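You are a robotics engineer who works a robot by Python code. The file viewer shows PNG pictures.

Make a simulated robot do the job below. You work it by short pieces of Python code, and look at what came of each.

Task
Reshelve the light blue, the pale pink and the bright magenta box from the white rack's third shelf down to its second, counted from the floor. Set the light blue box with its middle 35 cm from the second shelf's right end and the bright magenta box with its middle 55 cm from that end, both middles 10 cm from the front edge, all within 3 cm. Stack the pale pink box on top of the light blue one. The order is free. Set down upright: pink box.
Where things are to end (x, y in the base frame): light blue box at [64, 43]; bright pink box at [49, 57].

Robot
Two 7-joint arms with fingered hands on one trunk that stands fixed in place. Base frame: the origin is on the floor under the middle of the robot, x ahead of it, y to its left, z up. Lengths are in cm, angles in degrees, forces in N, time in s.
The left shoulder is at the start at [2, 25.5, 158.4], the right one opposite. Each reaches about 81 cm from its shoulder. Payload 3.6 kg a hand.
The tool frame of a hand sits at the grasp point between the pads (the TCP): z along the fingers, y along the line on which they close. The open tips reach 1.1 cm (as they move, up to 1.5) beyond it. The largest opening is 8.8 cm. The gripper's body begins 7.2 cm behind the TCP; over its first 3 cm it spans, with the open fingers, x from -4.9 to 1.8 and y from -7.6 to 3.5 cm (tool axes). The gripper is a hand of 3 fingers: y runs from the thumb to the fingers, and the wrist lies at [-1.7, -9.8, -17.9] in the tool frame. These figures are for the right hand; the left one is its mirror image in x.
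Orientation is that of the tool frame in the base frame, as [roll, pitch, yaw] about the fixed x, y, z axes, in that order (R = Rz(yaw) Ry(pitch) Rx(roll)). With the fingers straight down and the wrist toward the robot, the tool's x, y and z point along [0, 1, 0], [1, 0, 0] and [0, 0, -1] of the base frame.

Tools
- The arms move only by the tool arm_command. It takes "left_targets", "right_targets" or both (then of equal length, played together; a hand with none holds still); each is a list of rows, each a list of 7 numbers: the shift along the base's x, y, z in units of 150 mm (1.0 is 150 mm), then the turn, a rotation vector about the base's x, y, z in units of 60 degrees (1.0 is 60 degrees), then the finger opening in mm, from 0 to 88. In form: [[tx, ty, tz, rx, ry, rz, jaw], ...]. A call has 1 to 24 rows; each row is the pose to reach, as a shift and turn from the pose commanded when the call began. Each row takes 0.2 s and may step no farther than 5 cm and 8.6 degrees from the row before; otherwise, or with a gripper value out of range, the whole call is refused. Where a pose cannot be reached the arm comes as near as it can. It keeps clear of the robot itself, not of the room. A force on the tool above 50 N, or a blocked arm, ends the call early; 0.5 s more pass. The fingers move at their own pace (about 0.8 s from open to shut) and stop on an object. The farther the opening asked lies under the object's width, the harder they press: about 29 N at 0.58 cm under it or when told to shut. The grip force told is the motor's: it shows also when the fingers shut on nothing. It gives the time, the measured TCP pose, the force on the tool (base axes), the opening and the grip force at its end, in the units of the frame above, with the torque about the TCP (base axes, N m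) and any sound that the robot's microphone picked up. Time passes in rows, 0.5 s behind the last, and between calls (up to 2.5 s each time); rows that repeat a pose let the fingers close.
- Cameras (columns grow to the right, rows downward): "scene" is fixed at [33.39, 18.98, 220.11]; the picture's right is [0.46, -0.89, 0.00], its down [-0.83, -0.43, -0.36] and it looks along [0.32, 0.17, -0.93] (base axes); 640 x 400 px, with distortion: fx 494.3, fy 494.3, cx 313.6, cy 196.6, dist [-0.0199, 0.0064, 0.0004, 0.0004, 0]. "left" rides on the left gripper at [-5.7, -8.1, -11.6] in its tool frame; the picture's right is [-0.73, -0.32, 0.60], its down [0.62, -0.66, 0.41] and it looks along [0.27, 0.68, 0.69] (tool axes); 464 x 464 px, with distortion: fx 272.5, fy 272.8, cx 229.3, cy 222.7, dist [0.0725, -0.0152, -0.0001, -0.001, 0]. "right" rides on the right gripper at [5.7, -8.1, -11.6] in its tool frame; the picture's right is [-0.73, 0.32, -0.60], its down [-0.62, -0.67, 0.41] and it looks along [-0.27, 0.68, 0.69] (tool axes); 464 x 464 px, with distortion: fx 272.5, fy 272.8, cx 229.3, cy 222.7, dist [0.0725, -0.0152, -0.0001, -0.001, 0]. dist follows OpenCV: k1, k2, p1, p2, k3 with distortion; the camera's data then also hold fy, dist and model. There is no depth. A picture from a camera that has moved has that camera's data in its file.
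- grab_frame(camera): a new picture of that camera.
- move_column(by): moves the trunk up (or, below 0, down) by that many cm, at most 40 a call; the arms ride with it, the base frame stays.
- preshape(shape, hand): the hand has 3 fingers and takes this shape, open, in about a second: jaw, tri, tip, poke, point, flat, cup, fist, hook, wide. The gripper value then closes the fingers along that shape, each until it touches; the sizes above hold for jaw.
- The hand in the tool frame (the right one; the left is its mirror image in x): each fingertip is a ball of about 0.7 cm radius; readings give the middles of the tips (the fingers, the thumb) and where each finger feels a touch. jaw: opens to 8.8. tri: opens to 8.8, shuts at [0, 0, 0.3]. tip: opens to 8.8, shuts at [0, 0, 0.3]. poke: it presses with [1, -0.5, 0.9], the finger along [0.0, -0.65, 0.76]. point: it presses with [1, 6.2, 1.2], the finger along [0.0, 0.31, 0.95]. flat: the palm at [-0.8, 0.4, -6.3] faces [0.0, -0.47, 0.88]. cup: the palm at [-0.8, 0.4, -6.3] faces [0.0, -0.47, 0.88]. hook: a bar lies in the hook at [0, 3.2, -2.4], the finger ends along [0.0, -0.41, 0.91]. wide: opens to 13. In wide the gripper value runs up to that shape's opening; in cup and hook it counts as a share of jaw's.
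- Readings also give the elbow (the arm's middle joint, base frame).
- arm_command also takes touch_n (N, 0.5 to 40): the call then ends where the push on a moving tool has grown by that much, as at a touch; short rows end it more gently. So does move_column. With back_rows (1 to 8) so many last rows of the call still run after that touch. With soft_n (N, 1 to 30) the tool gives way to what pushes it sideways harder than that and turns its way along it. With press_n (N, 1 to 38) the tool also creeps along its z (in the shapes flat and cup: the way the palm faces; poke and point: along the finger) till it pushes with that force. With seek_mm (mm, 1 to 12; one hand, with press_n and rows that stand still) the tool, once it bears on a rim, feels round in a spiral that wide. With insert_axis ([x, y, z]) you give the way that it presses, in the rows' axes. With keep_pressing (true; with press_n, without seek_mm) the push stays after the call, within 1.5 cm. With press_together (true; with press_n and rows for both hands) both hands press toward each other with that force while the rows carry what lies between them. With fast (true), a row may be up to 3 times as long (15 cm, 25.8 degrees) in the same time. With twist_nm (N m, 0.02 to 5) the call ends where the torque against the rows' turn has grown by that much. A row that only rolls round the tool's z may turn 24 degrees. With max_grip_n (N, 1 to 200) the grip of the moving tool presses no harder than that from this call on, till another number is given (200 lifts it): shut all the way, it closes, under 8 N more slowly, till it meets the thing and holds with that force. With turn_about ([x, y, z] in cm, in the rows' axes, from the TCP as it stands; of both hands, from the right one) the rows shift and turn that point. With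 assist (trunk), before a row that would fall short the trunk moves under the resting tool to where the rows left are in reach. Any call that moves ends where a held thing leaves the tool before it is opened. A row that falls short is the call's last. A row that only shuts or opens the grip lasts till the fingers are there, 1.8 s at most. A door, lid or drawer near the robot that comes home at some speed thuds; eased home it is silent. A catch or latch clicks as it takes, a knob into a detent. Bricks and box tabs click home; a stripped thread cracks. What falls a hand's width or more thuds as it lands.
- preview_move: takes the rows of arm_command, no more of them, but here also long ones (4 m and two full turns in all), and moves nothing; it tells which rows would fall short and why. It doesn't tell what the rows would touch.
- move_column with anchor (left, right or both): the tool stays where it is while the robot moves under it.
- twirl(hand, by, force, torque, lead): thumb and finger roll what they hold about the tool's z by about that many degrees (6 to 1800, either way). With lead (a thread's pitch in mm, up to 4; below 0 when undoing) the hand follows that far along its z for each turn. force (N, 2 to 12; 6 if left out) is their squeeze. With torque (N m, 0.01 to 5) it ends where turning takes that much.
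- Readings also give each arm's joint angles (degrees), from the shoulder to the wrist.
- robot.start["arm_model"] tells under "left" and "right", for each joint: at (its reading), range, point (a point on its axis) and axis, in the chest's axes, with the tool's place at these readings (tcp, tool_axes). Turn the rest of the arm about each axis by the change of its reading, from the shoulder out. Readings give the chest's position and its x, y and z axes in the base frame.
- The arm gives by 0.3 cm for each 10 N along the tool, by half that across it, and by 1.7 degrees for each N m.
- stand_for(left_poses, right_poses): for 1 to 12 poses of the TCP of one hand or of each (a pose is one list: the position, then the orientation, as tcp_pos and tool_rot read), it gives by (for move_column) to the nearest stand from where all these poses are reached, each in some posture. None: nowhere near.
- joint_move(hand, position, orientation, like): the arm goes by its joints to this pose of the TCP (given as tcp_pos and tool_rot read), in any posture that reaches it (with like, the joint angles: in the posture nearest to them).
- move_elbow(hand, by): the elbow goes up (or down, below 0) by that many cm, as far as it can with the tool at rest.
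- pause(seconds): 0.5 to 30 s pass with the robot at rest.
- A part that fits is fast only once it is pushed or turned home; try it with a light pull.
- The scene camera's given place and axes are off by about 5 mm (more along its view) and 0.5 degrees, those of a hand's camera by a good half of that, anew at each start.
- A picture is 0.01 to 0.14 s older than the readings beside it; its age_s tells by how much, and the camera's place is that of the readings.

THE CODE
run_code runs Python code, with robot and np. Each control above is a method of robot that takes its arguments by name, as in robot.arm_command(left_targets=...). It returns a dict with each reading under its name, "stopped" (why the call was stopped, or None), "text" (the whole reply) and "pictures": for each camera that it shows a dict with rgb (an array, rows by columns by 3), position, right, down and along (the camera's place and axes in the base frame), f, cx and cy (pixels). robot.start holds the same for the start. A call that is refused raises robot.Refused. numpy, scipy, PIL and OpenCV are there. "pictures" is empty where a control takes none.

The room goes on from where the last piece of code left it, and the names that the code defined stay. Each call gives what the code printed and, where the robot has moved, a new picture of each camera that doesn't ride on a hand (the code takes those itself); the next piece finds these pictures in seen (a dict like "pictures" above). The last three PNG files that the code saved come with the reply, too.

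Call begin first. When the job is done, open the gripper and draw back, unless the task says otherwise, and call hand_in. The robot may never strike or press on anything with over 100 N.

Request:
begin()

```text
The code runs in /workdir/runs/start0.
time: 0.0
left_tcp_pos: [33.9, 39.4, 162.58]
left_tool_rot: [-179.9, 0.1, 90.1]
left_contact_force: [-0.9, -0.4, 0.9]
left_ft_torque: [0.03, 0.04, 0.02]
left_width: 8.77
left_finger_force: 0.1
left_shape: jaw
left_fingertips: [[-0.98, 5.04, 0.3], [1.0, 5.11, 0.28], [0.05, -5.1, 0.12]]
left_joint angles: [17.8, 107.2, 18.9, 120.9, 103.4, -80.7, 35.5]
left_elbow: [1.49, 54.95, 168.8]
right_tcp_pos: [47.7, 4.09, 156.96]
right_tool_rot: [-179.9, 0.0, 89.9]
right_contact_force: [-0.6, 0.5, 0.5]
right_ft_torque: [0.01, 0.0, 0.0]
right_width: 8.77
right_finger_force: 0.2
right_shape: jaw
right_fingertips: [[1.0, 5.1, 0.32], [-0.98, 5.05, 0.18], [0.04, -5.05, 0.12]]
right_joint angles: [111.6, 5.7, -85.5, 85.9, 74.4, -91.7, 79.4]
right_elbow: [31.15, -25.66, 170.35]
trunk travel left (down, up): [-72.5, 3.2]
chest position: [0.36, 0.27, 158.3]
chest axes: [[1.0, 0.0004, -0.0023], [-0.0004, 1.0, -0.0013], [0.0023, 0.0013, 1.0]]
at 0 s; pictures: scene
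```

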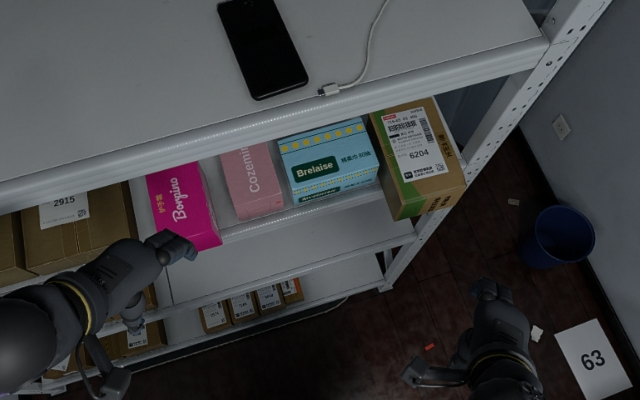

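```python
from PIL import Image
import cv2, json
print(robot.start.keys())
print(robot.start['arm_model'])
sc=robot.start['pictures']['scene']
print({k:v for k,v in sc.items() if k!='rgb'})
def up(p,name,s=2,g=0.7):
    im=(255*(p['rgb']/255.)**g).astype(np.uint8)
    Image.fromarray(im).resize((int(im.shape[1]*s),int(im.shape[0]*s)),Image.LANCZOS).save(name)
up(sc,'sc.png',2.5)
for c in ['left','right']:
    r=robot.grab_frame(camera=c)
    p=r['pictures'][c]
    print({k:v for k,v in p.items() if k!='rgb'})
    up(p,c+'.png')
```

```text
dict_keys(['stopped', 'text', 'time', 'left_tcp_pos', 'left_tool_rot', 'left_contact_force', 'left_ft_torque', 'left_width', 'left_finger_force', 'left_shape', 'left_fingertips', 'left_joint angles', 'left_elbow', 'right_tcp_pos', 'right_tool_rot', 'right_contact_force', 'right_ft_torque', 'right_width', 'right_finger_force', 'right_shape', 'right_fingertips', 'right_joint angles', 'right_elbow', 'trunk travel left (down, up)', 'chest position', 'chest axes', 'pictures', 'arm_model'])
{'left': {'at': [17.78, 107.2, 18.88, 120.88, 103.38, -80.74, 35.49], 'range': [[-66.0, 170.0], [-23.0, 147.0], [-147.0, 147.0], [2.0, 144.0], [-164.0, 164.0], [-115.0, 115.0], [-172.0, 172.0]], 'point': [[1.67, 18.45, 0.11], [1.67, 25.25, 0.12], [0.82, 34.19, 2.76], [1.19, 54.76, 10.64], [8.97, 51.73, 15.51], [23.42, 40.51, 22.5], [26.74, 40.52, 18.12]], 'axis': [[0.0, -1.0, -0.0013], [0.9516, -0.0004, 0.3073], [0.0909, -0.9549, -0.2827], [0.5856, 0.2809, -0.7604], [-0.7379, 0.5729, -0.3568], [-0.4618, -0.8141, -0.3521], [-0.6045, -0.0017, 0.7966]], 'slides': [False, False, False, False, False, False, False], 'tcp': [33.26, 38.87, 4.64], 'tool_axes': [[-0.0009, 1.0, 0.0014], [1.0, 0.0009, 0.0034], [0.0034, 0.0014, -1.0]]}, 'right': {'at': [111.59, 5.7,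 -85.52, 85.85, 74.43, -91.69, 79.41], 'range': [[-66.0, 170.0], [-23.0, 147.0], [-147.0, 147.0], [2.0, 144.0], [-164.0, 164.0], [-115.0, 115.0], [-172.0, 172.0]], 'point': [[1.67, -18.87, 0.06], [1.67, -25.67, 0.05], [10.33, -26.61, 3.49], [30.7, -25.89, 11.85], [34.57, -17.34, 14.16], [37.11, 1.89, 16.84], [40.44, 1.9, 12.46]], 'axis': [[0.0, -1.0, -0.0013], [0.37, 0.0012, -0.929], [0.9245, -0.0997, 0.368], [-0.376, -0.0789, 0.9232], [0.1297, 0.9821, 0.1368], [0.7829, -0.1861, 0.5937], [0.6044, 0.0012, -0.7967]], 'slides': [False, False, False, False, False, False, False], 'tcp': [46.95, 3.6, -1.02], 'tool_axes': [[0.0012, 1.0, 0.0024], [1.0, -0.0012, 0.0033], [0.0033, 0.0024, -1.0]]}}
{'position': array([ 33.39,  18.98, 220.11]), 'right': array([ 0.4644, -0.8856,  0.    ]), 'down': array([-0.8251, -0.4327, -0.3633]), 'along': array([ 0.3218,  0.1687, -0.9317]), 'f': 494.3, 'cx': 313.6, 'cy': 196.6, 'fy': 494.3, 'dist': array([-0.0199,  0.0064,  0.0004,  0.0004,  0.    ]), 'model': 'radial', 'age_s': 0.036}
{'position': array([ 25.71,  33.68, 174.26]), 'right': array([-0.3183, -0.7363, -0.597 ]), 'down': array([-0.666 ,  0.6219, -0.4119]), 'along': array([ 0.6746,  0.2666, -0.6884]), 'f': 272.5, 'cx': 229.3, 'cy': 222.7, 'fy': 272.8, 'dist': array([ 0.0725, -0.0152, -0.0001, -0.001 ,  0.    ]), 'model': 'radial', 'age_s': 0.035}
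{'position': array([ 39.63,   9.67, 168.64]), 'right': array([ 0.319 , -0.7354,  0.5978]), 'down': array([-0.6651, -0.623 , -0.4116]), 'along': array([ 0.6752, -0.2664, -0.6879]), 'f': 272.5, 'cx': 229.3, 'cy': 222.7, 'fy': 272.8, 'dist': array([ 0.0725, -0.0152, -0.0001, -0.001 ,  0.    ]), 'model': 'radial', 'age_s': 0.035}
at 0 s; pictures: sc.png, left.png, right.png
```

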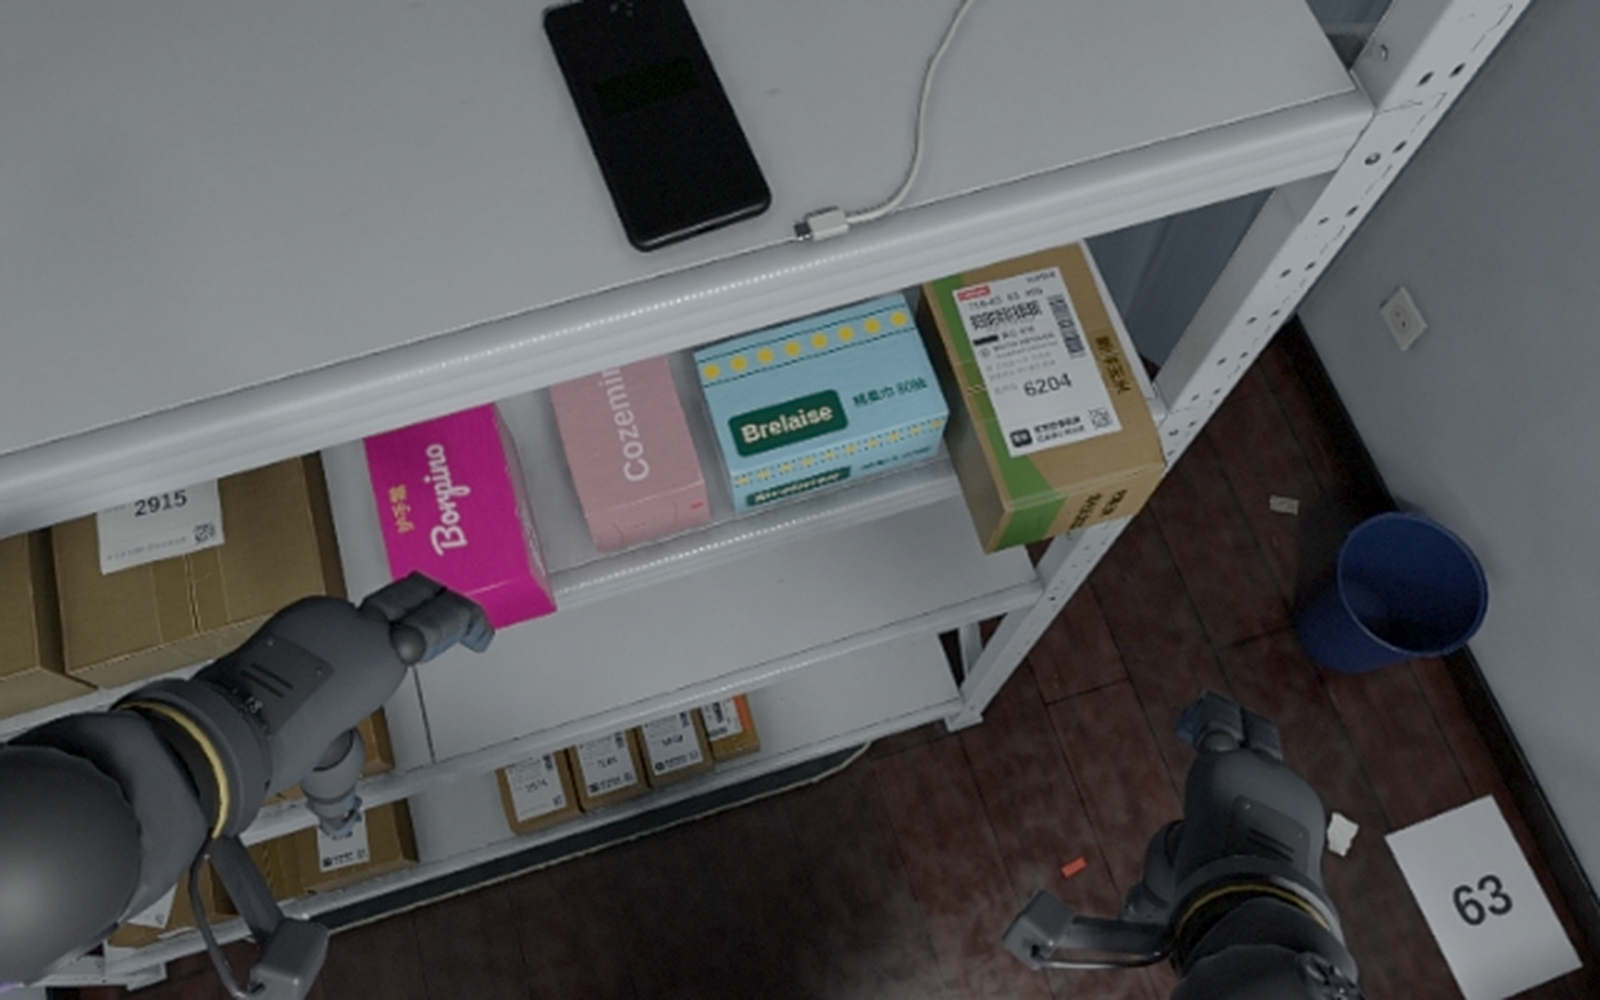

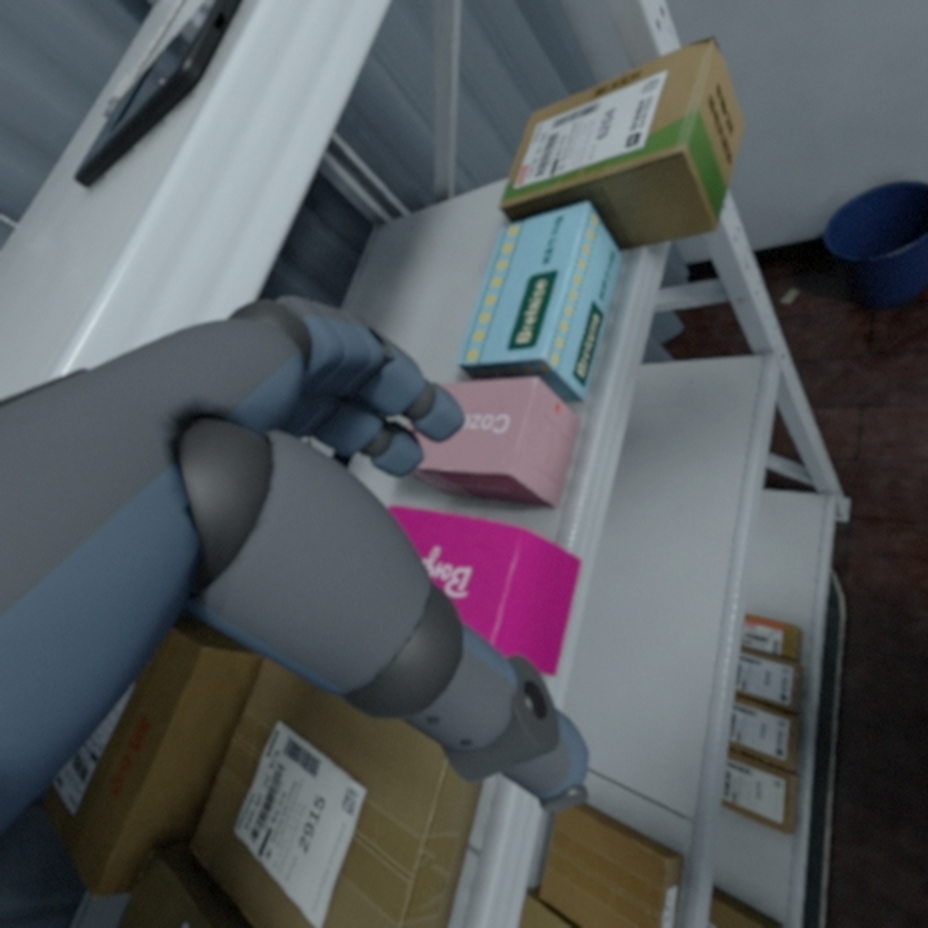

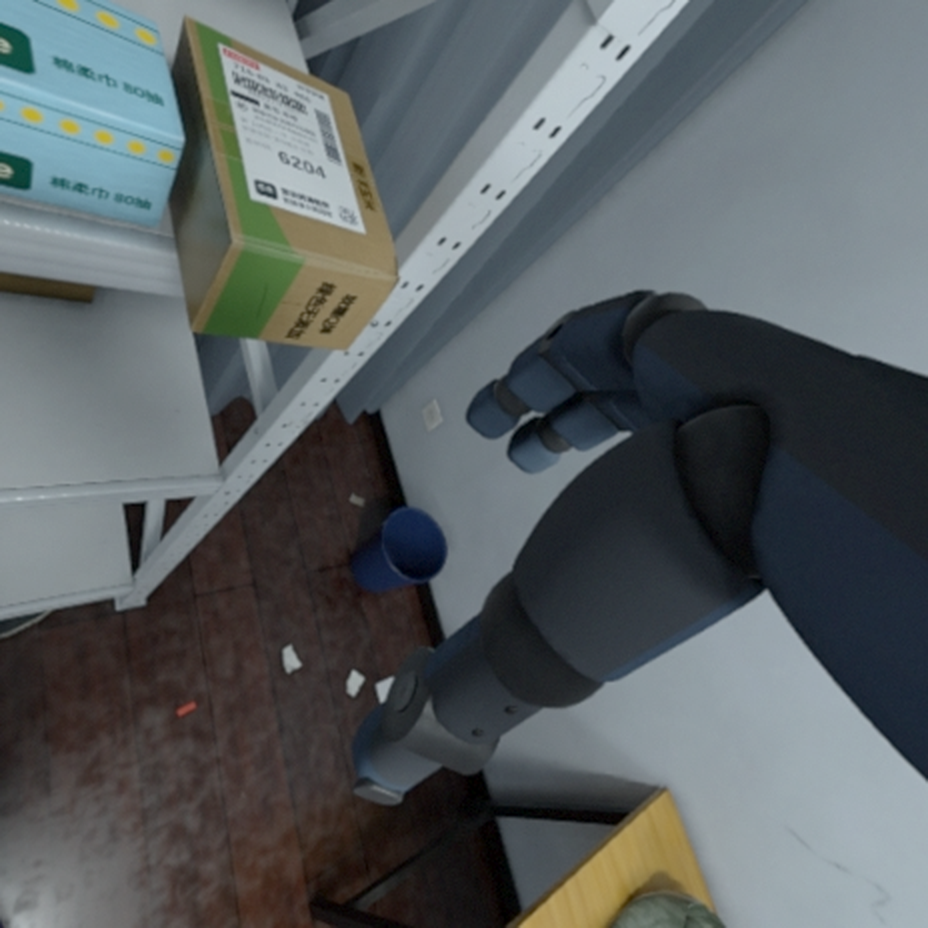

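```python
from scipy.spatial.transform import Rotation as Rot
np.set_printoptions(precision=2,suppress=True,linewidth=150)
P={'sc':sc}
for c in ['left','right']:
    P[c]=robot.grab_frame(camera=c)['pictures'][c]
def K(p): return np.array([[p['f'],0,p['cx']],[0,p.get('fy',p['f']),p['cy']],[0,0,1.]])
def ray(p,u,v,s=1):
    u=(u+.5)/s-.5; v=(v+.5)/s-.5
    n=cv2.undistortPoints(np.array([[[u,v]]],float),K(p),np.array(p['dist'],float))[0,0]
    d=n[0]*np.array(p['right'])+n[1]*np.array(p['down'])+np.array(p['along'])
    return np.array(p['position'],float),d/np.linalg.norm(d)
def proj(p,X,s=1):
    X=np.atleast_2d(np.array(X,float))-p['position']
    c=X@np.array([p['right'],p['down'],p['along']]).T
    uv=cv2.projectPoints(c,np.zeros(3),np.zeros(3),K(p),np.array(p['dist'],float))[0][:,0]
    return (uv+.5)*s-.5
def tri(*rays):
    A=np.zeros((3,3));b=np.zeros(3)
    for o,d in rays:
        M=np.eye(3)-np.outer(d,d);A+=M;b+=M@o
    X=np.linalg.solve(A,b)
    return X,np.array([np.linalg.norm(np.cross(X-o,d)) for o,d in rays])
def onz(r,z):
    o,d=r; return o+d*(z-o[2])/d[2]
S=lambda u,v:ray(P['sc'],u,v,2.5)
L=lambda u,v:ray(P['left'],u,v,2)
R=lambda u,v:ray(P['right'],u,v,2)
print('blue TFR',tri(S(948,413),L(591,203),R(185,140)))
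print('blue BFR',tri(S(935,456),L(621,255),R(158,227)))
print('blue TFL',tri(S(730,475),L(548,365)))
print('blue BFL',tri(S(737,511),L(585,400)))
print('blue TBL',tri(S(694,350),L(463,362)))
print('pink TFR',tri(S(704,484),L(541,378)))
print('pink BFR',tri(S(710,521),L(579,417)))
print('pink BFL',tri(S(600,551),L(556,505)))
print('mag BFR',tri(S(556,609),L(581,560)))
print('brown TFR',tri(S(1166,465),L(714,39),R(398,278)))
print('brown BFL',tri(S(986,552),L(716,230),R(194,331)))
print('shelf2 FR',tri(S(1038,585),L(770,355),R(221,478)))
print('shelf1 FR',tri(S(962,698),L(833,495),R(133,585)))
print('foot',tri(S(950,730),L(838,521),R(117,609)))
print('phone',tri(S(640,248),L(85,183)))
```

```text
blue TFR (array([ 70.9 ,  25.1 , 141.63]), array([0.75, 0.65, 0.23]))
blue BFR (array([ 70.82,  25.07, 134.16]), array([0.79, 0.5 , 0.31]))
blue TFL (array([ 60.28,  36.89, 139.85]), array([0.63, 0.63]))
blue BFL (array([ 60.22,  36.61, 133.08]), array([0.62, 0.62]))
blue TBL (array([ 67.35,  43.38, 140.75]), array([0.85, 0.85]))
pink TFR (array([ 58.5 ,  37.89, 140.99]), array([0.62, 0.62]))
pink BFR (array([ 58.38,  37.88, 133.87]), array([0.57, 0.57]))
pink BFL (array([ 52.91,  44.27, 132.75]), array([0.52, 0.52]))
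mag BFR (array([ 47.74,  45.15, 131.63]), array([0.55, 0.55]))
brown TFR (array([ 73.32,  10.26, 143.34]), array([0.84, 0.56, 0.39]))
brown BFL (array([ 65.7 ,  18.41, 133.61]), array([0.93, 0.63, 0.33]))
shelf2 FR (array([82.89, 11.36, 84.86]), array([1.34, 0.88, 0.48]))
shelf1 FR (array([83.03, 11.1 , 17.95]), array([2.23, 1.58, 0.65]))
foot (array([83.73, 10.54, -6.55]), array([1.12, 0.39, 1.25]))
phone (array([ 57.31,  42.66, 170.9 ]), array([3.16, 3.16]))
at 0 s; pictures: none, as the robot has not moved
```

```python
a=onz(S(0,456),175);b=onz(S(1357,88),175);print(a,b,np.degrees(np.arctan2(*(a-b)[[1,0]])))
a=onz(S(436,764),87);b=onz(S(1036,581),87);print(a,b,np.degrees(np.arctan2(*(a-b)[[1,0]])))
a=onz(L(711,800),87);b=onz(L(765,356),87);print(a,b,np.degrees(np.arctan2(*(a-b)[[1,0]])))
a=onz(R(0,491),87);b=onz(R(220,475),87);print(a,b,np.degrees(np.arctan2(*(a-b)[[1,0]])))
print('top FR', onz(S(1357,88),175),onz(S(1357,88),180))
def crop(p,name,box,s=5,g=0.7):
    im=(255*(p['rgb']/255.)**g).astype(np.uint8)
    im=Image.fromarray(im).crop(box); im.resize((im.width*s,im.height*s),Image.BICUBIC).save(name)
crop(sc,'c1.png',(100,80,480,340),4)
```

```text
[ 35.79  55.64 175.  ] [ 78.36  13.36 175.  ] 135.19036683304003
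[34.51 61.6  87.  ] [83.   13.07 87.  ] 134.97629798666776
[34.02 57.23 87.  ] [81.45 11.76 87.  ] 136.21173057416578
[64.39 28.52 87.  ] [81.99 11.26 87.  ] 135.54444687729654
top FR [ 78.36  13.36 175.  ] [ 73.37  13.98 180.  ]
at 0 s; pictures: c1.png
```

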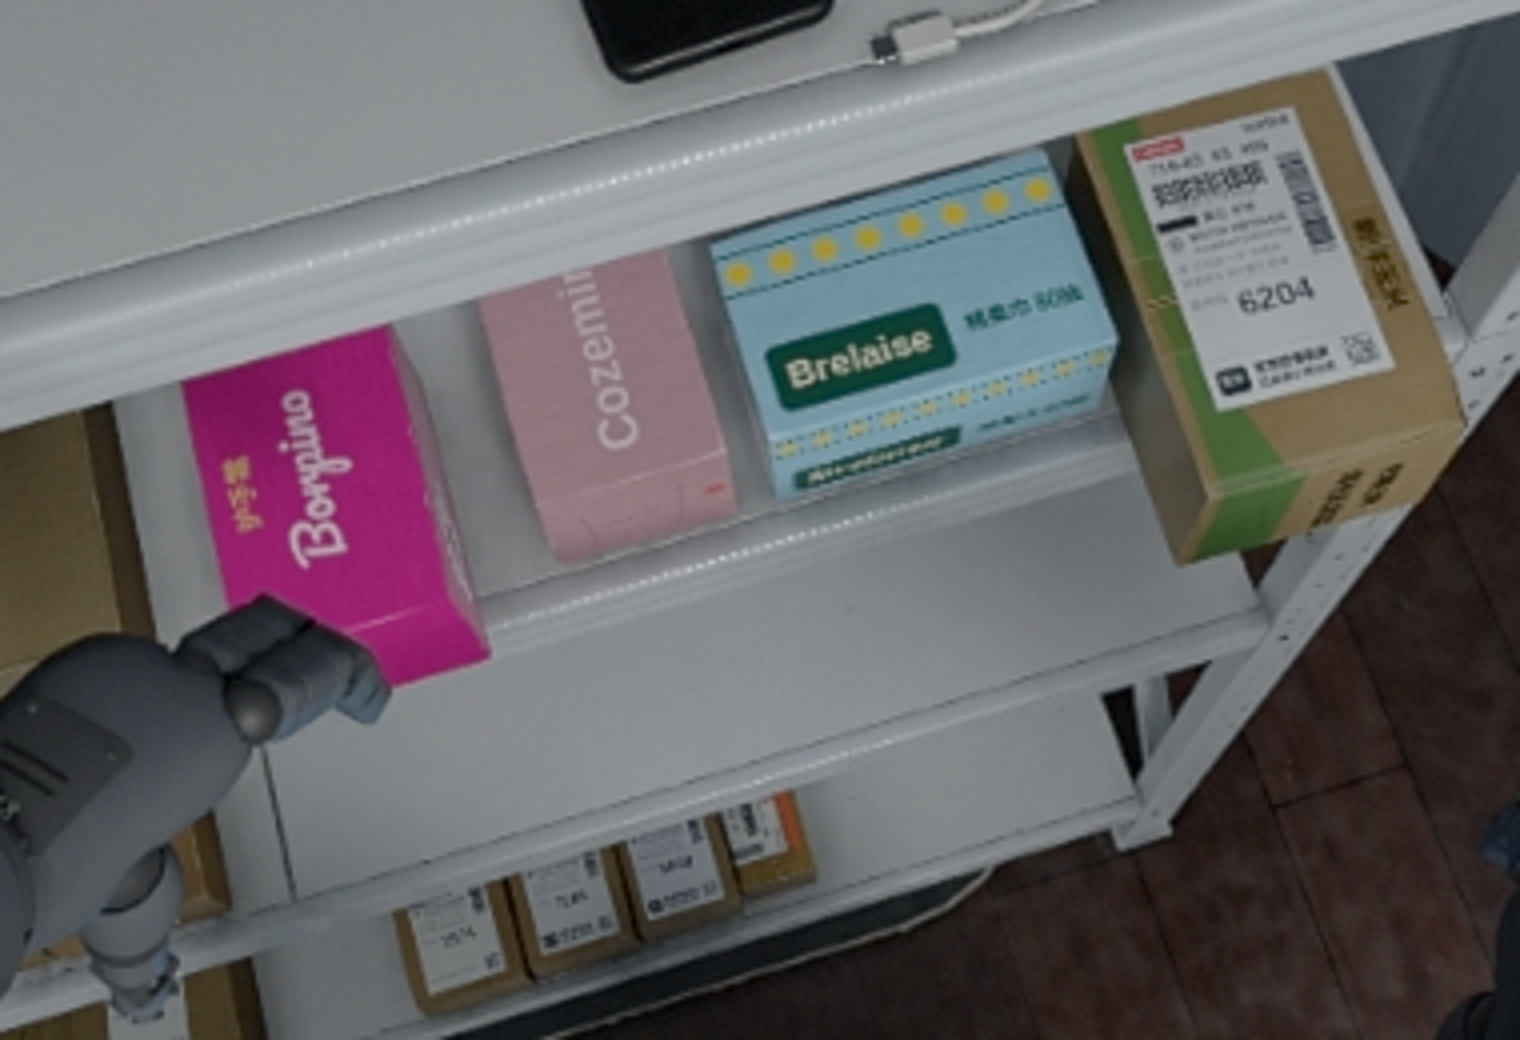

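```python
ang=np.radians(135.3)
O=np.array([82.,11.,0]);U=np.array([np.cos(ang),np.sin(ang),0]);V=np.array([np.sin(ang),-np.cos(ang),0]);Z=np.array([0,0,1.])
def W(u,v,z): return O+u*U+v*V+z*Z
def Q(X): X=np.array(X,float)-O; return np.stack([X@U,X@V,X@Z],-1)
def Wd(u,v,z): return u*U+v*V+z*Z
last=dict(robot.start)
def upd(r):
    global last
    for k,v in r.items(): last[k]=v
    return r
def pose(h): return np.array(last[h+'_tcp_pos'],float),Rot.from_euler('xyz',last[h+'_tool_rot'],degrees=True)
JAW={'left':88,'right':88}
def rows_to(h,pos,Rt=None,jaw=None,dp=3.0,da=6.0,p0=None,R0=None,nmin=1):
    p,Rc=pose(h)
    if Rt is None: Rt=Rc
    if pos is None: pos=p
    if jaw is None: jaw=JAW[h]
    d=np.array(pos)-p; rv=(Rt*Rc.inv()).as_rotvec()
    n=int(max(nmin,np.ceil(np.linalg.norm(d)/dp),np.ceil(np.degrees(np.linalg.norm(rv))/da)))
    return [[*(d*i/n/15),*(np.degrees(rv)*i/n/60),jaw] for i in range(1,n+1)]
def show(h,r=None):
    p,Rc=pose(h)
    print(h,'t',last['time'],'uvz',Q(p),'rot',last[h+'_tool_rot'],'F',last[h+'_contact_force'],'T',last[h+'_ft_torque'],'w',last[h+'_width'],'gf',last[h+'_finger_force'])
    print('   J',last[h+'_joint angles'],'elbow',Q(last[h+'_elbow']),'chest z',last['chest position'][2], 'stopped',None if r is None else r['stopped'])
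    if r is not None:
        for l in r['text'].split('\n'):
            k=l.split(':')[0]
            if k not in robot.start and not l.startswith('at '): print('   >>',l)
def go(h,pos=None,Rt=None,jaw=None,dp=3.0,da=6.0,quiet=False,nmin=1,**kw):
    if jaw is not None: JAW[h]=jaw
    p,Rc=pose(h)
    if pos is None: pos=p
    if Rt is None: Rt=Rc
    for _ in range(6):
        rows=rows_to(h,pos,Rt,jaw,dp,da,nmin=nmin)
        r=upd(robot.arm_command(**{h+'_targets':[[float(x) for x in w] for w in rows[:24]]},**kw))
        if r['stopped'] or len(rows)<=24: break
    if not quiet:
        show(h,r); p,Rc=pose(h); print('   err',Q(p)-Q(pos),round(np.degrees((Rt*Rc.inv()).magnitude()),1))
    return r
def prev(h,pos,Rt):
    rows=rows_to(h,pos,Rt,None,5,8.5)
    if len(rows)>24: rows=[rows[int(i)] for i in np.linspace(0,len(rows)-1,24)]
    r=robot.preview_move(**{h+'_targets':[[float(x) for x in w] for w in rows]}); print(r['text']); return r
def mkR(y,z):
    y=np.array(y,float);z=np.array(z,float);z/=np.linalg.norm(z);y=y-z*(y@z);y/=np.linalg.norm(y)
    return Rot.from_matrix(np.stack([np.cross(y,z),y,z],1))
def snap(c,name=None,s=2,g=0.7):
    p=robot.grab_frame(camera=c)['pictures'][c]
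    name=name or c
    P[name]=p; up(p,name+'.png',s,g); return p
def Rz(a): return Rot.from_euler('z',a,degrees=True)
Rdown=mkR([1,0,0],[0,0,-1])
print(Q(pose('left')[0]),Q(pose('right')[0]))
prev('right',W(22,-30,150),Rz(60)*Rdown)
prev('left',W(52,-20,150),Rz(30)*Rdown)
```

```text
[ 54.17 -13.65 162.58] [ 19.52 -29.04 156.96]
every row is in reach
right fingertips at the last pose, as now bent (base frame): [[46.7, 9.8, 149.9], [48.4, 8.8, 149.9], [42.5, 0.5, 150.0]]
left hand would fall short: row 4 (row 4: joint 4 at its end (1 is at the shoulder); short by 2.9 cm and 6.0 degrees; the last pose is in reach with the trunk moved by -5.0 cm; with assist the robot looks for a place from which the rows are in reach)
left fingertips at the last pose, as now bent (base frame): [[35.8, 34.8, 149.9], [34.8, 36.5, 149.9], [26.4, 30.6, 150.1]]
at 0 s; pictures: scene
```

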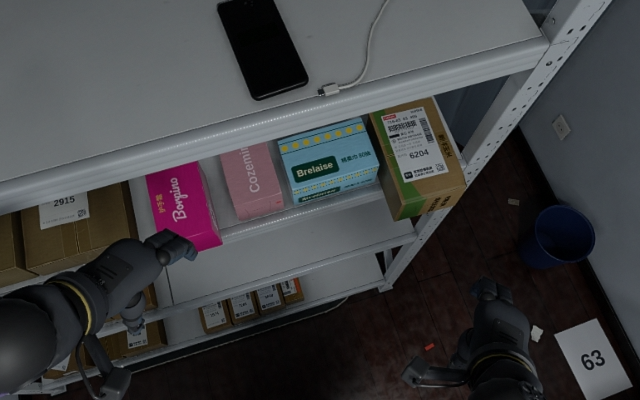

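```python
go('right',W(22,-26,150),Rz(65)*Rdown)
snap('right','r1')
go('right',W(12,-24,146),Rz(80)*Rot.from_euler('y',-15,degrees=True)*Rdown)
snap('right','r2')
```

```text
right t 3.4 uvz [ 22.1  -26.39 150.24] rot [-179.9, -0.2, 154.9] F [0.3, -0.2, -0.1] T [0.02, 0.02, -0.04] w 8.77 gf 0.0
   J [94.4, 9.0, -77.7, 79.5, 87.9, -66.8, 6.8] elbow [  7.73 -61.63 161.71] chest z 158.35 stopped None
   >> right joints allow a turn about the tool's z of: [120.0, -60.0]
   err [ 0.1  -0.39  0.24] 0.2
right t 4.8 uvz [ 11.72 -23.83 145.72] rot [164.9, 0.1, 170.1] F [0.0, -0.1, 0.3] T [0.0, -0.05, 0.0] w 8.77 gf 0.1
   J [81.8, 11.3, -66.6, 57.5, 104.0, -62.3, -42.4] elbow [  6.85 -62.93 154.88] chest z 158.07 stopped None
   >> right joints allow a turn about the tool's z of: [160.0, -20.0]
   err [-0.28  0.17 -0.28] 0.2
at 5 s; pictures: scene, r1.png, r2.png
```

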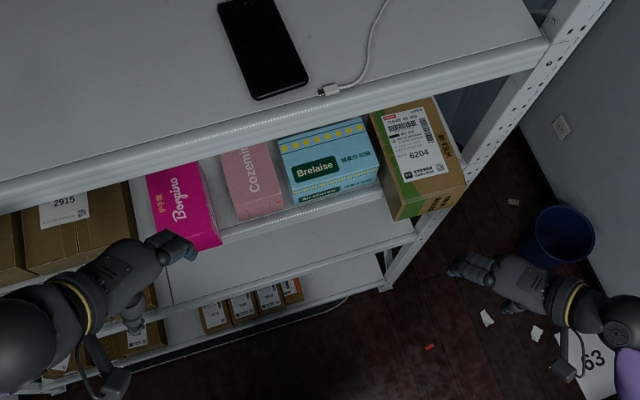

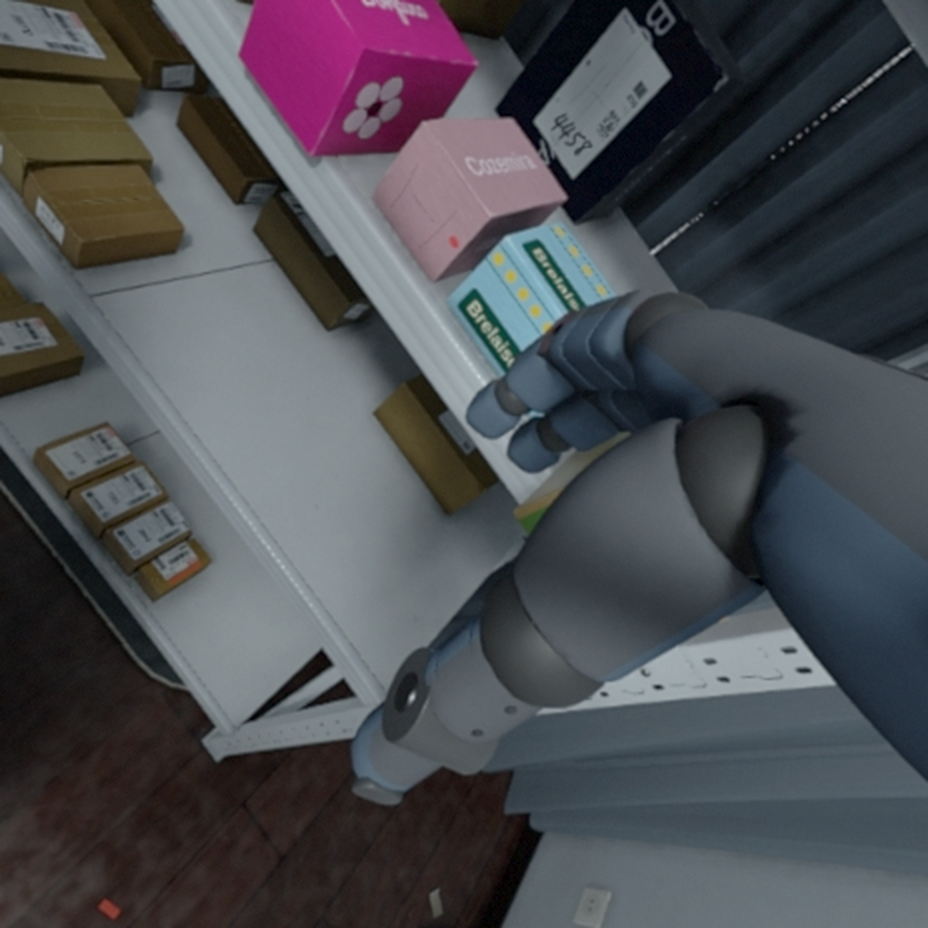

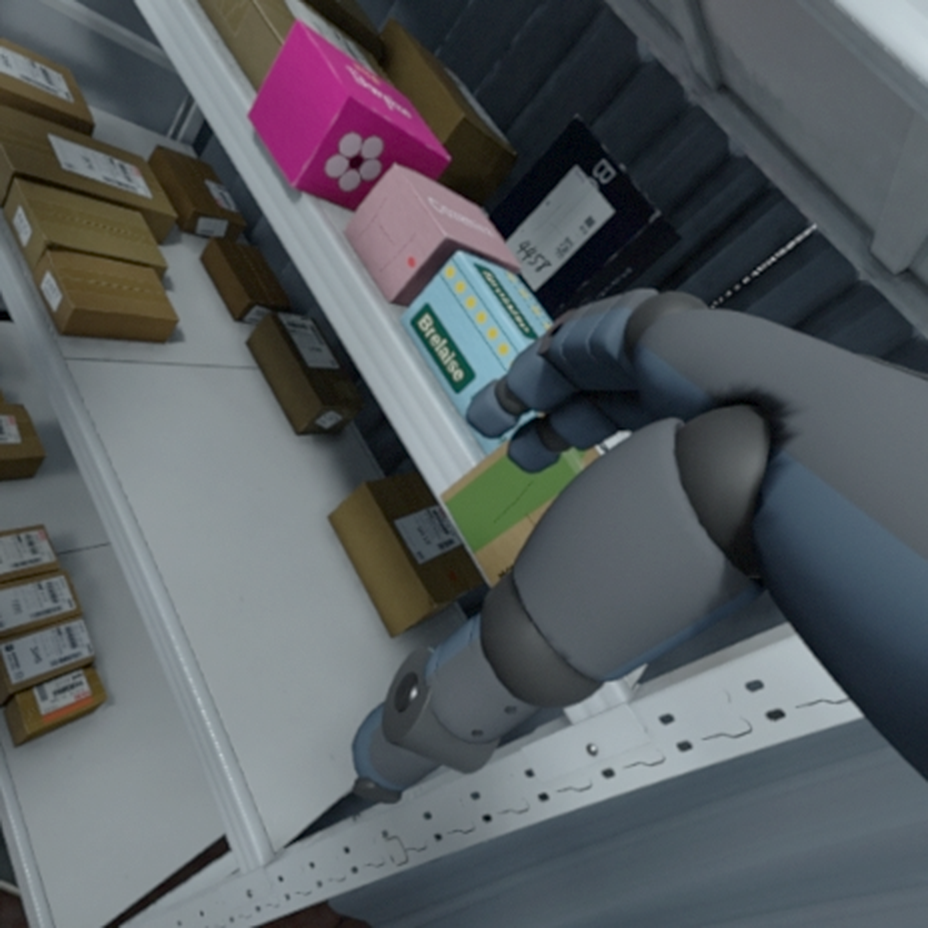

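```python
go('right',W(16,-22,150),Rz(35)*Rot.from_euler('y',-10,degrees=True)*Rdown)
snap('right','r3')
go('left',W(62,-14,156),Rz(48)*Rot.from_euler('y',-10,degrees=True)*Rdown)
snap('left','l1')
```

```text
right t 7.5 uvz [ 16.42 -22.15 150.22] rot [169.9, 0.1, 125.0] F [-0.4, 0.5, 0.0] T [-0.01, -0.02, 0.03] w 8.77 gf 0.0
   J [95.8, 10.4, -83.6, 81.1, 64.4, -60.9, 42.4] elbow [  6.93 -62.22 161.98] chest z 158.41 stopped None
   >> right joints allow a turn about the tool's z of: [90.0, -70.0]
   err [ 0.42 -0.15  0.22] 0.1
left t 9.8 uvz [ 61.33 -13.84 156.35] rot [170.7, -0.3, 135.5] F [-0.1, 0.5, -0.4] T [0.02, -0.02, -0.02] w 8.77 gf 0.1
   J [46.9, 108.0, -14.3, 144.2, 78.0, -98.1, 85.5] elbow [ 91.12 -27.9  166.75] chest z 158.33 stopped None
   >> left hand out of reach, approached as far as the arm can: row 9 (row 9: joint 4 at its end (1 is at the shoulder); short by 0.6 cm and 3.0 degrees)
   >> left joints allow a turn about the tool's z of: [150.0, -100.0]
   err [-0.67  0.16  0.35] 2.6
at 10 s; pictures: scene, r3.png, l1.png
```

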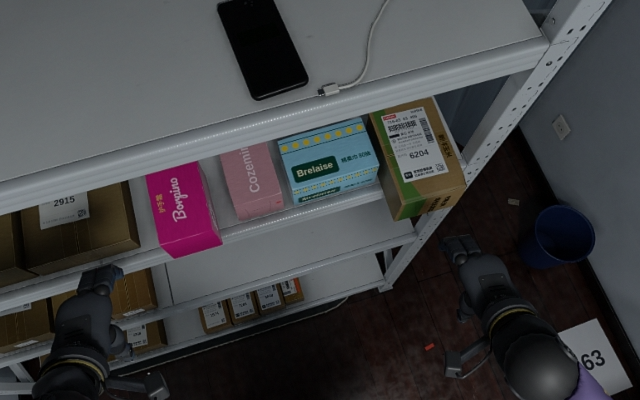

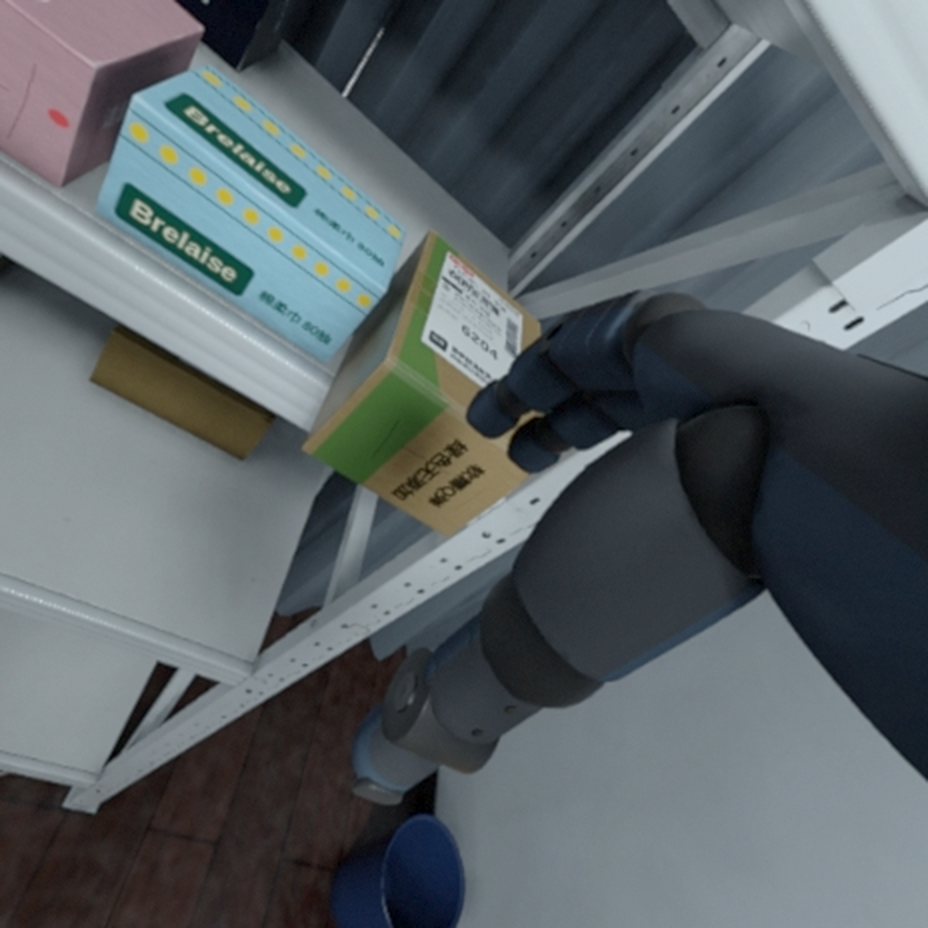

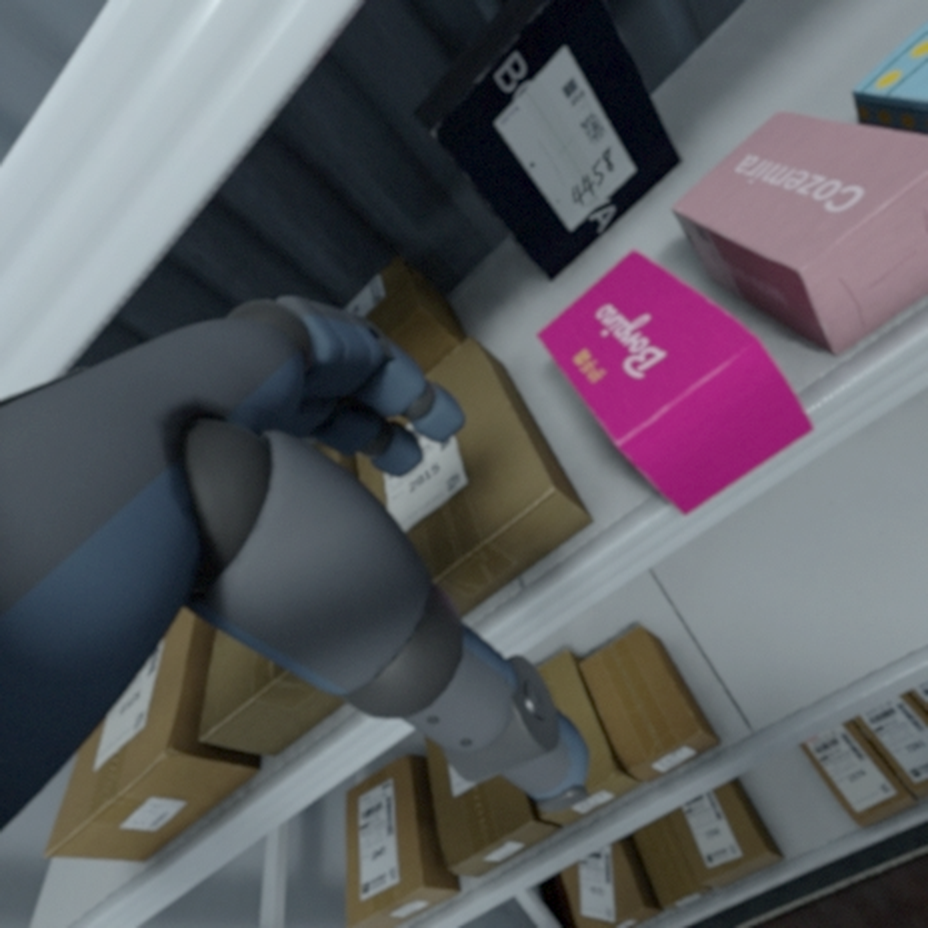

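```python
from scipy.optimize import least_squares
P['l0']=P['left'];P['r0']=P['right']
obs={
'mTFL':dict(l1=(616,444),r2=(297,21)),
'mTFR':dict(l1=(757,341),r1=(364,50),l0=(521,529),sc=(543,571)),
'mBFL':dict(l1=(686,514),r1=(239,55),r2=(248,116),l0=(555,673),sc=(438,648)),
'mBFR':dict(l1=(812,428),r1=(310,155),r2=(293,187),l0=(581,560),sc=(556,611)),
'mTBR':dict(l1=(635,250),r1=(477,63),r2=(451,158)),
'pTFL':dict(l1=(797,270),r1=(423,122),r2=(394,164),l0=(517,474),sc=(588,517)),
'pTFR':dict(r1=(491,217),r3=(97,68),l0=(541,378),sc=(704,484)),
'pBFL':dict(l1=(837,354),r1=(373,196),r2=(345,232),l0=(556,505),sc=(600,551)),
'pBFR':dict(r1=(434,282),r2=(390,303),r3=(60,186),l0=(579,417),sc=(710,521)),
'pTBL':dict(l1=(673,209),r1=(512,118),r2=(480,207)),
'pTBR':dict(l1=(779,112),r1=(568,197),r3=(205,28)),
'bTFL':dict(r1=(506,236),r2=(458,252),r3=(133,96),l0=(548,365),sc=(730,475)),
'bBFL':dict(r1=(449,300),r2=(403,319),r3=(97,208),l0=(585,400),sc=(737,511)),
'bTFR':dict(r3=(387,289),r0=(185,140),l0=(591,203),sc=(948,413)),
'bBFR':dict(r3=(326,364),r0=(158,227),l0=(621,255),sc=(935,456)),
'bTBL':dict(r3=(206,65),l1=(853,92),l0=(463,362),sc=(694,350)),
'bTBR':dict(r3=(406,233),sc=(903,293),l0=(510,225)),
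'gBFL':dict(sc=(986,552),l0=(716,230),r0=(194,331),r3=(304,448),r2=(441,498),r1=(514,513)),
'gTBL':dict(l0=(502,208),r0=(186,17),r3=(432,231)),
'seam2':dict(sc=(436,764),r1=(92,296),r2=(65,358),l1=(751,730)),
's2FR':dict(sc=(1036,581),l0=(765,356),r0=(219,474),r3=(251,663)),
'c2a':dict(r1=(78,268),r2=(59,333),l1=(719,743)),
'c2b':dict(r1=(449,514),r2=(393,637),r3=(243,460),r0=(92,303)),
'c2c':dict(r1=(374,412),r2=(329,517),r3=(91,379)),
'c2d':dict(r1=(329,331),r2=(298,434)),
'blackBR':dict(r1=(576,223),r3=(238,71),l1=(682,160)),
'blackBL':dict(r1=(496,109),l1=(552,279)),
'kBFR':dict(l1=(593,520),sc=(350,615)),
}
def camof(n): return 's' if n.startswith('s') else n[0]
def corr(p,x):
    A=np.array([p['right'],p['down'],p['along']],float).T
    A=Rot.from_matrix(A).as_matrix()
    A2=A@Rot.from_rotvec(np.radians(x[3:6])).as_matrix()
    q=dict(p);q['position']=np.array(p['position'])+A@x[:3];q['right'],q['down'],q['along']=A2.T
    return q
SC=lambda n:2.5 if camof(n)=='s' else 2
def BA(obs):
    names=list(obs);views=sorted({v for o in obs.values() for v in o})
    X0=np.array([tri(*[ray(P[v],*uv,SC(v)) for v,uv in obs[n].items()])[0] for n in names])
    nv=len(views)
    def f(x):
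        C={c:x[6*i:6*i+6] for i,c in enumerate('slr')}
        E=x[18:18+6*nv].reshape(-1,6);X=x[18+6*nv:].reshape(-1,3)
        res=[x[:3]/.5,x[3:6]/.5,x[6:9]/.3,x[9:12]/.3,x[12:15]/.3,x[15:18]/.3,(E[:,:3]/.05).ravel(),(E[:,3:]/.08).ravel()]
        for j,v in enumerate(views):
            q=corr(P[v],C[camof(v)]+E[j]);idx=[i for i,n in enumerate(names) if v in obs[n]]
            res.append(((proj(q,X[idx],SC(v))-np.array([obs[names[i]][v] for i in idx]))/1.5).ravel())
        return np.concatenate(res)
    s=least_squares(f,np.r_[np.zeros(18+6*nv),X0.ravel()],loss='soft_l1')
    x=s.x;C={c:x[6*i:6*i+6] for i,c in enumerate('slr')};X=x[18+6*nv:].reshape(-1,3);E=x[18:18+6*nv].reshape(-1,6)
    print(C)
    for n,Xi in zip(names,X):
        print(n,Q(Xi),{v:round(float(np.linalg.norm(proj(corr(P[v],C[camof(v)]+E[views.index(v)]),Xi,SC(v))-uv)),1) for v,uv in obs[n].items()})
    return C,dict(zip(names,X))
C,PT=BA(obs)
```

```text
{'s': array([ 0.35,  0.51, -1.21, -0.41, -0.07,  0.23]), 'l': array([-0.16,  0.04, -0.24, -0.29, -0.03, -0.15]), 'r': array([-0.45,  0.2 , -0.01,  0.09, -0.25,  0.27])}
mTFL [ 57.88  -1.32 142.91] {'l1': 0.8, 'r2': 1.3}
mTFR [ 48.96  -1.16 142.63] {'l1': 0.7, 'r1': 0.9, 'l0': 1.4, 'sc': 12.7}
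mBFL [ 57.66  -1.57 134.07] {'l1': 0.8, 'r1': 0.2, 'r2': 0.2, 'l0': 0.6, 'sc': 0.4}
mBFR [ 48.84  -1.54 134.04] {'l1': 0.5, 'r1': 0.9, 'r2': 0.2, 'l0': 0.2, 'sc': 0.3}
mTBR [ 48.79  12.52 143.1 ] {'l1': 0.3, 'r1': 0.5, 'r2': 1.1}
pTFL [ 44.49   1.89 141.59] {'l1': 5.3, 'r1': 0.6, 'r2': 0.4, 'l0': 5.4, 'sc': 1.6}
pTFR [ 36.04   1.71 141.75] {'r1': 0.2, 'r3': 2.1, 'l0': 1.3, 'sc': 1.8}
pBFL [ 44.57   1.87 134.15] {'l1': 0.8, 'r1': 0.6, 'r2': 0.2, 'l0': 0.8, 'sc': 0.8}
pBFR [ 36.07   1.76 134.16] {'r1': 0.7, 'r2': 0.3, 'r3': 0.1, 'l0': 1.8, 'sc': 2.1}
pTBL [ 44.62  15.38 141.79] {'l1': 0.9, 'r1': 0.3, 'r2': 2.3}
pTBR [ 36.05  15.57 141.77] {'l1': 0.5, 'r1': 0.5, 'r3': 0.3}
bTFL [ 34.26   1.72 141.8 ] {'r1': 0.5, 'r2': 0.5, 'r3': 0.6, 'l0': 7.5, 'sc': 0.1}
bBFL [ 34.1    1.77 134.29] {'r1': 0.5, 'r2': 0.9, 'r3': 0.6, 'l0': 1.4, 'sc': 0.6}
bTFR [ 18.37   1.43 142.12] {'r3': 1.1, 'r0': 0.6, 'l0': 1.5, 'sc': 0.6}
bBFR [ 18.38   1.38 134.42] {'r3': 1.6, 'r0': 0.2, 'l0': 4.4, 'sc': 1.1}
bTBL [ 34.01  11.49 141.76] {'r3': 4.5, 'l1': 0.4, 'l0': 4.6, 'sc': 4.0}
bTBR [ 18.09  11.34 141.86] {'r3': 2.4, 'sc': 2.4, 'l0': 5.7}
gBFL [ 17.41  -6.89 134.09] {'sc': 0.7, 'l0': 1.6, 'r0': 0.8, 'r3': 1.7, 'r2': 0.6, 'r1': 1.0}
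gTBL [ 16.84  11.26 143.27] {'l0': 0.6, 'r0': 0.4, 'r3': 0.3}
seam2 [70.54  1.58 84.93] {'sc': 0.6, 'r1': 0.7, 'r2': 1.0, 'l1': 0.9}
s2FR [ 0.91  0.56 86.33] {'sc': 0.5, 'l0': 0.1, 'r0': 1.3, 'r3': 0.6}
c2a [74.75  1.95 85.47] {'r1': 3.0, 'r2': 0.6, 'l1': 1.1}
c2b [13.53 30.22 85.53] {'r1': 0.5, 'r2': 0.6, 'r3': 0.5, 'r0': 0.6}
c2c [36.94 31.26 84.47] {'r1': 0.2, 'r2': 0.2, 'r3': 0.2}
c2d [53.76 32.7  86.16] {'r1': 0.0, 'r2': 0.0}
blackBR [ 36.81  32.8  134.19] {'r1': 0.8, 'r3': 1.2, 'l1': 0.8}
blackBL [ 53.6   32.82 134.24] {'r1': 0.8, 'l1': 0.7}
kBFR [ 63.46   3.09 133.24] {'l1': 0.1, 'sc': 0.1}
at 10 s; pictures: none, as the robot has not moved
```

```python
def cr(v,u,w): return ray(corr(P[v],C[camof(v)]),u,w,SC(v))
def line_vz(lst):
    A=[];b=[]
    for v,u,w in lst:
        o,d=cr(v,u,w);o=Q(o)[1:];d=np.array([d@V,d[2]]);d/=np.linalg.norm(d);n=np.array([-d[1],d[0]])
        A.append(n);b.append(n@o)
    A=np.array(A);b=np.array(b);x=np.linalg.lstsq(A,b,rcond=None)[0];return x,A@x-b
print('lip4 bottom',line_vz([('l1',365,0),('l1',60,370),('l0',390,0),('l0',262,290),('sc',0,538),('sc',1330,172),('sc',660,358)]))
print('shelf4 seam',line_vz([('sc',0,456),('sc',1357,88),('l0',262,0),('l0',100,210)]))
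print('shelf3 lip bottom',line_vz([('r3',0,250),('r3',300,425),('r2',135,0),('r2',420,470),('l1',928,388),('l1',640,578),('sc',600,603),('sc',950,497),('l0',655,290),('l0',600,540),('r0',0,273),('r0',180,297)]))
print('table',onz(cr('r0',665,790),75),onz(cr('r0',520,925),75),onz(cr('r0',720,925),75))
AM=robot.start['arm_model']
def fk(h,q,chest):
    m=AM[h];Rm=np.eye(3);t=np.zeros(3);pts=[]
    for i in range(7):
        p=np.array(m['point'][i]);a=np.array(m['axis'][i]);a=a/np.linalg.norm(a)
        pts.append(Rm@p+t)
        Ri=Rot.from_rotvec(a*np.radians(q[i]-m['at'][i])).as_matrix()
        t=t+Rm@(p-Ri@p);Rm=Rm@Ri
    return Rm@np.array(m['tcp'])+t+chest,Rot.from_matrix(Rm@np.array(m['tool_axes']).T),np.array(pts)+chest
p,Rr,pts=fk('left',last['left_joint angles'],np.array(last['chest position']))
print(p,last['left_tcp_pos'],Rr.as_euler('xyz',degrees=True),last['left_tool_rot']);print(Q(pts))
```

```text
lip4 bottom (array([ -0.47, 165.68]), array([ 0.08, -0.07, -0.08,  0.06, -0.38,  0.31,  0.07]))
shelf4 seam (array([  0.8 , 170.92]), array([-0.25,  0.21,  0.62, -0.59]))
shelf3 lip bottom (array([ -0.39, 129.26]), array([ 0.  , -0.01, -0.12,  0.06,  0.01,  0.14, -0.01,  0.07, -0.32,  0.01,  0.15,  0.02]))
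table [  88.78 -107.25   75.  ] [ 53.62 -72.69  75.  ] [  71.55 -126.06   75.  ]
[ 28.22  44.05 156.6 ] [28.67, 44.3, 156.35] [170.38  -0.24 135.53] [170.7, -0.3, 135.5]
[[ 62.25 -50.9  158.44]
 [ 67.04 -46.06 158.45]
 [ 74.8  -41.22 160.43]
 [ 91.34 -28.07 166.66]
 [ 82.38 -26.09 169.69]
 [ 63.03 -26.97 172.61]
 [ 63.07 -22.98 168.84]]
at 10 s; pictures: none, as the robot has not moved
```

```python
def ik(h,pos,Rt,q0,cz,w=0.02):
    chest=np.array([0.36,0.27,cz]);rg=np.array(AM[h]['range'])
    q0=np.clip(q0,rg[:,0]+1,rg[:,1]-1)
    def f(q):
        p,Rr,_=fk(h,q,chest)
        return np.r_[p-pos,np.degrees((Rr*Rt.inv()).as_rotvec())*.5,w*(q-q0)*.1]
    s=least_squares(f,q0,bounds=(rg[:,0],rg[:,1]))
    return s.x,np.linalg.norm(s.fun[:6]),fk(h,s.x,chest)[2]
def Rside(t,sg=-1,yaw=0):
    t=np.radians(t);return Rz(yaw)*mkR(sg*U,np.sin(t)*V-np.cos(t)*Z)
def Rfb(t=0,yaw=0):
    t=np.radians(t);return Rz(yaw)*mkR(V,np.sin(t)*V-np.cos(t)*Z)
q=np.array(last['left_joint angles'])
for cz in [158,150,140]:
  print('cz',cz)
  for nm,pos,Rt in [('m pre',W(53.3,-12,146),Rside(30)),('m',W(53.3,5.5,140),Rside(30)),('m out',W(53.3,-11,142),Rside(30)),('p',W(40.3,8.5,139),Rside(30)),('p out',W(40.3,-11,141),Rside(30)),('b',W(26.2,6.5,139),Rfb()),('b out',W(30,-11,141),Rfb())]:
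    qq,e,pts=ik('left',pos,Rt,q,cz);print(nm,qq.round(0),round(e,2),'elb',Q(pts[3]).round(0),'wr',Q(pts[5]).round(0))
```

```text
cz 158
m pre [ 40. 108. -39. 138.  75. -41.  -6.] 0.0 elb [ 91. -27. 166.] wr [ 63. -19. 162.]
m [ 28.  82. -25.  97.  84. -48. -45.] 0.0 elb [ 85. -21. 155.] wr [ 63.  -2. 156.]
m out [ 28. 109. -38. 137.  64. -33.   1.] 0.0 elb [ 90. -26. 167.] wr [ 63. -18. 158.]
p [ 56.  56. -42.  79.  67. -58. -42.] 0.0 elb [ 72. -16. 149.] wr [ 50.   1. 155.]
p out [ 49.  67. -44. 127.  52. -69.  -1.] 0.0 elb [ 78. -18. 151.] wr [ 50. -18. 157.]
b [ 79.  21. -61.  43.  32. -81.  63.] 0.01 elb [ 52. -19. 154.] wr [ 28.  -3. 157.]
b out [  70.   33.  -61.   99.   36. -114.   89.] 0.0 elb [ 59. -17. 150.] wr [ 32. -21. 159.]
cz 150
m pre [ 52. 102. -29. 133.  91. -61. -14.] 0.0 elb [ 90. -26. 155.] wr [ 63. -19. 162.]
m [ 40.  79. -20.  96.  84. -64. -45.] 0.0 elb [ 84. -20. 147.] wr [ 63.  -2. 156.]
m out [ 48. 105. -36. 134.  85. -51. -13.] 0.0 elb [ 91. -26. 156.] wr [ 63. -18. 158.]
p [ 65.  55. -40.  78.  68. -69. -42.] 0.0 elb [ 71. -15. 144.] wr [ 50.   1. 155.]
p out [-19. 133.  15. 125.  72. -28.  22.] 0.0 elb [ 76. -23. 170.] wr [ 50. -18. 157.]
b [ 87.  20. -61.  41.  34. -87.  58.] 0.01 elb [ 51. -19. 150.] wr [ 28.  -3. 157.]
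b out [-59. 147.  63.  97.  79. -87. 105.] 0.0 elb [ 60. -18. 163.] wr [ 32. -21. 159.]
cz 140
m pre [ 21. 106.  16. 121. 105. -70. -18.] 0.0 elb [ 89. -25. 150.] wr [ 63. -19. 162.]
m [-14. 109.  24.  89. 113. -53. -49.] 0.0 elb [ 84. -22. 151.] wr [ 63.  -2. 156.]
m out [ 29.  98.   6. 125.  97. -72. -17.] 0.0 elb [ 89. -24. 146.] wr [ 63. -18. 158.]
p [-45. 128.  44.  71. 119. -45. -47.] 0.01 elb [ 72. -18. 153.] wr [ 50.   1. 155.]
p out [-15. 128.  30. 117.  98. -44.  -2.] 0.0 elb [ 79. -24. 159.] wr [ 50. -18. 157.]
b [102.   9. -60.  15.  35. -85.  46.] 0.05 elb [ 47. -23. 148.] wr [ 28.  -3. 157.]
b out [ -60.  147.   81.   88.   77. -102.   93.] 0.02 elb [ 60. -19. 154.] wr [ 32. -21. 159.]
at 10 s; pictures: none, as the robot has not moved
```

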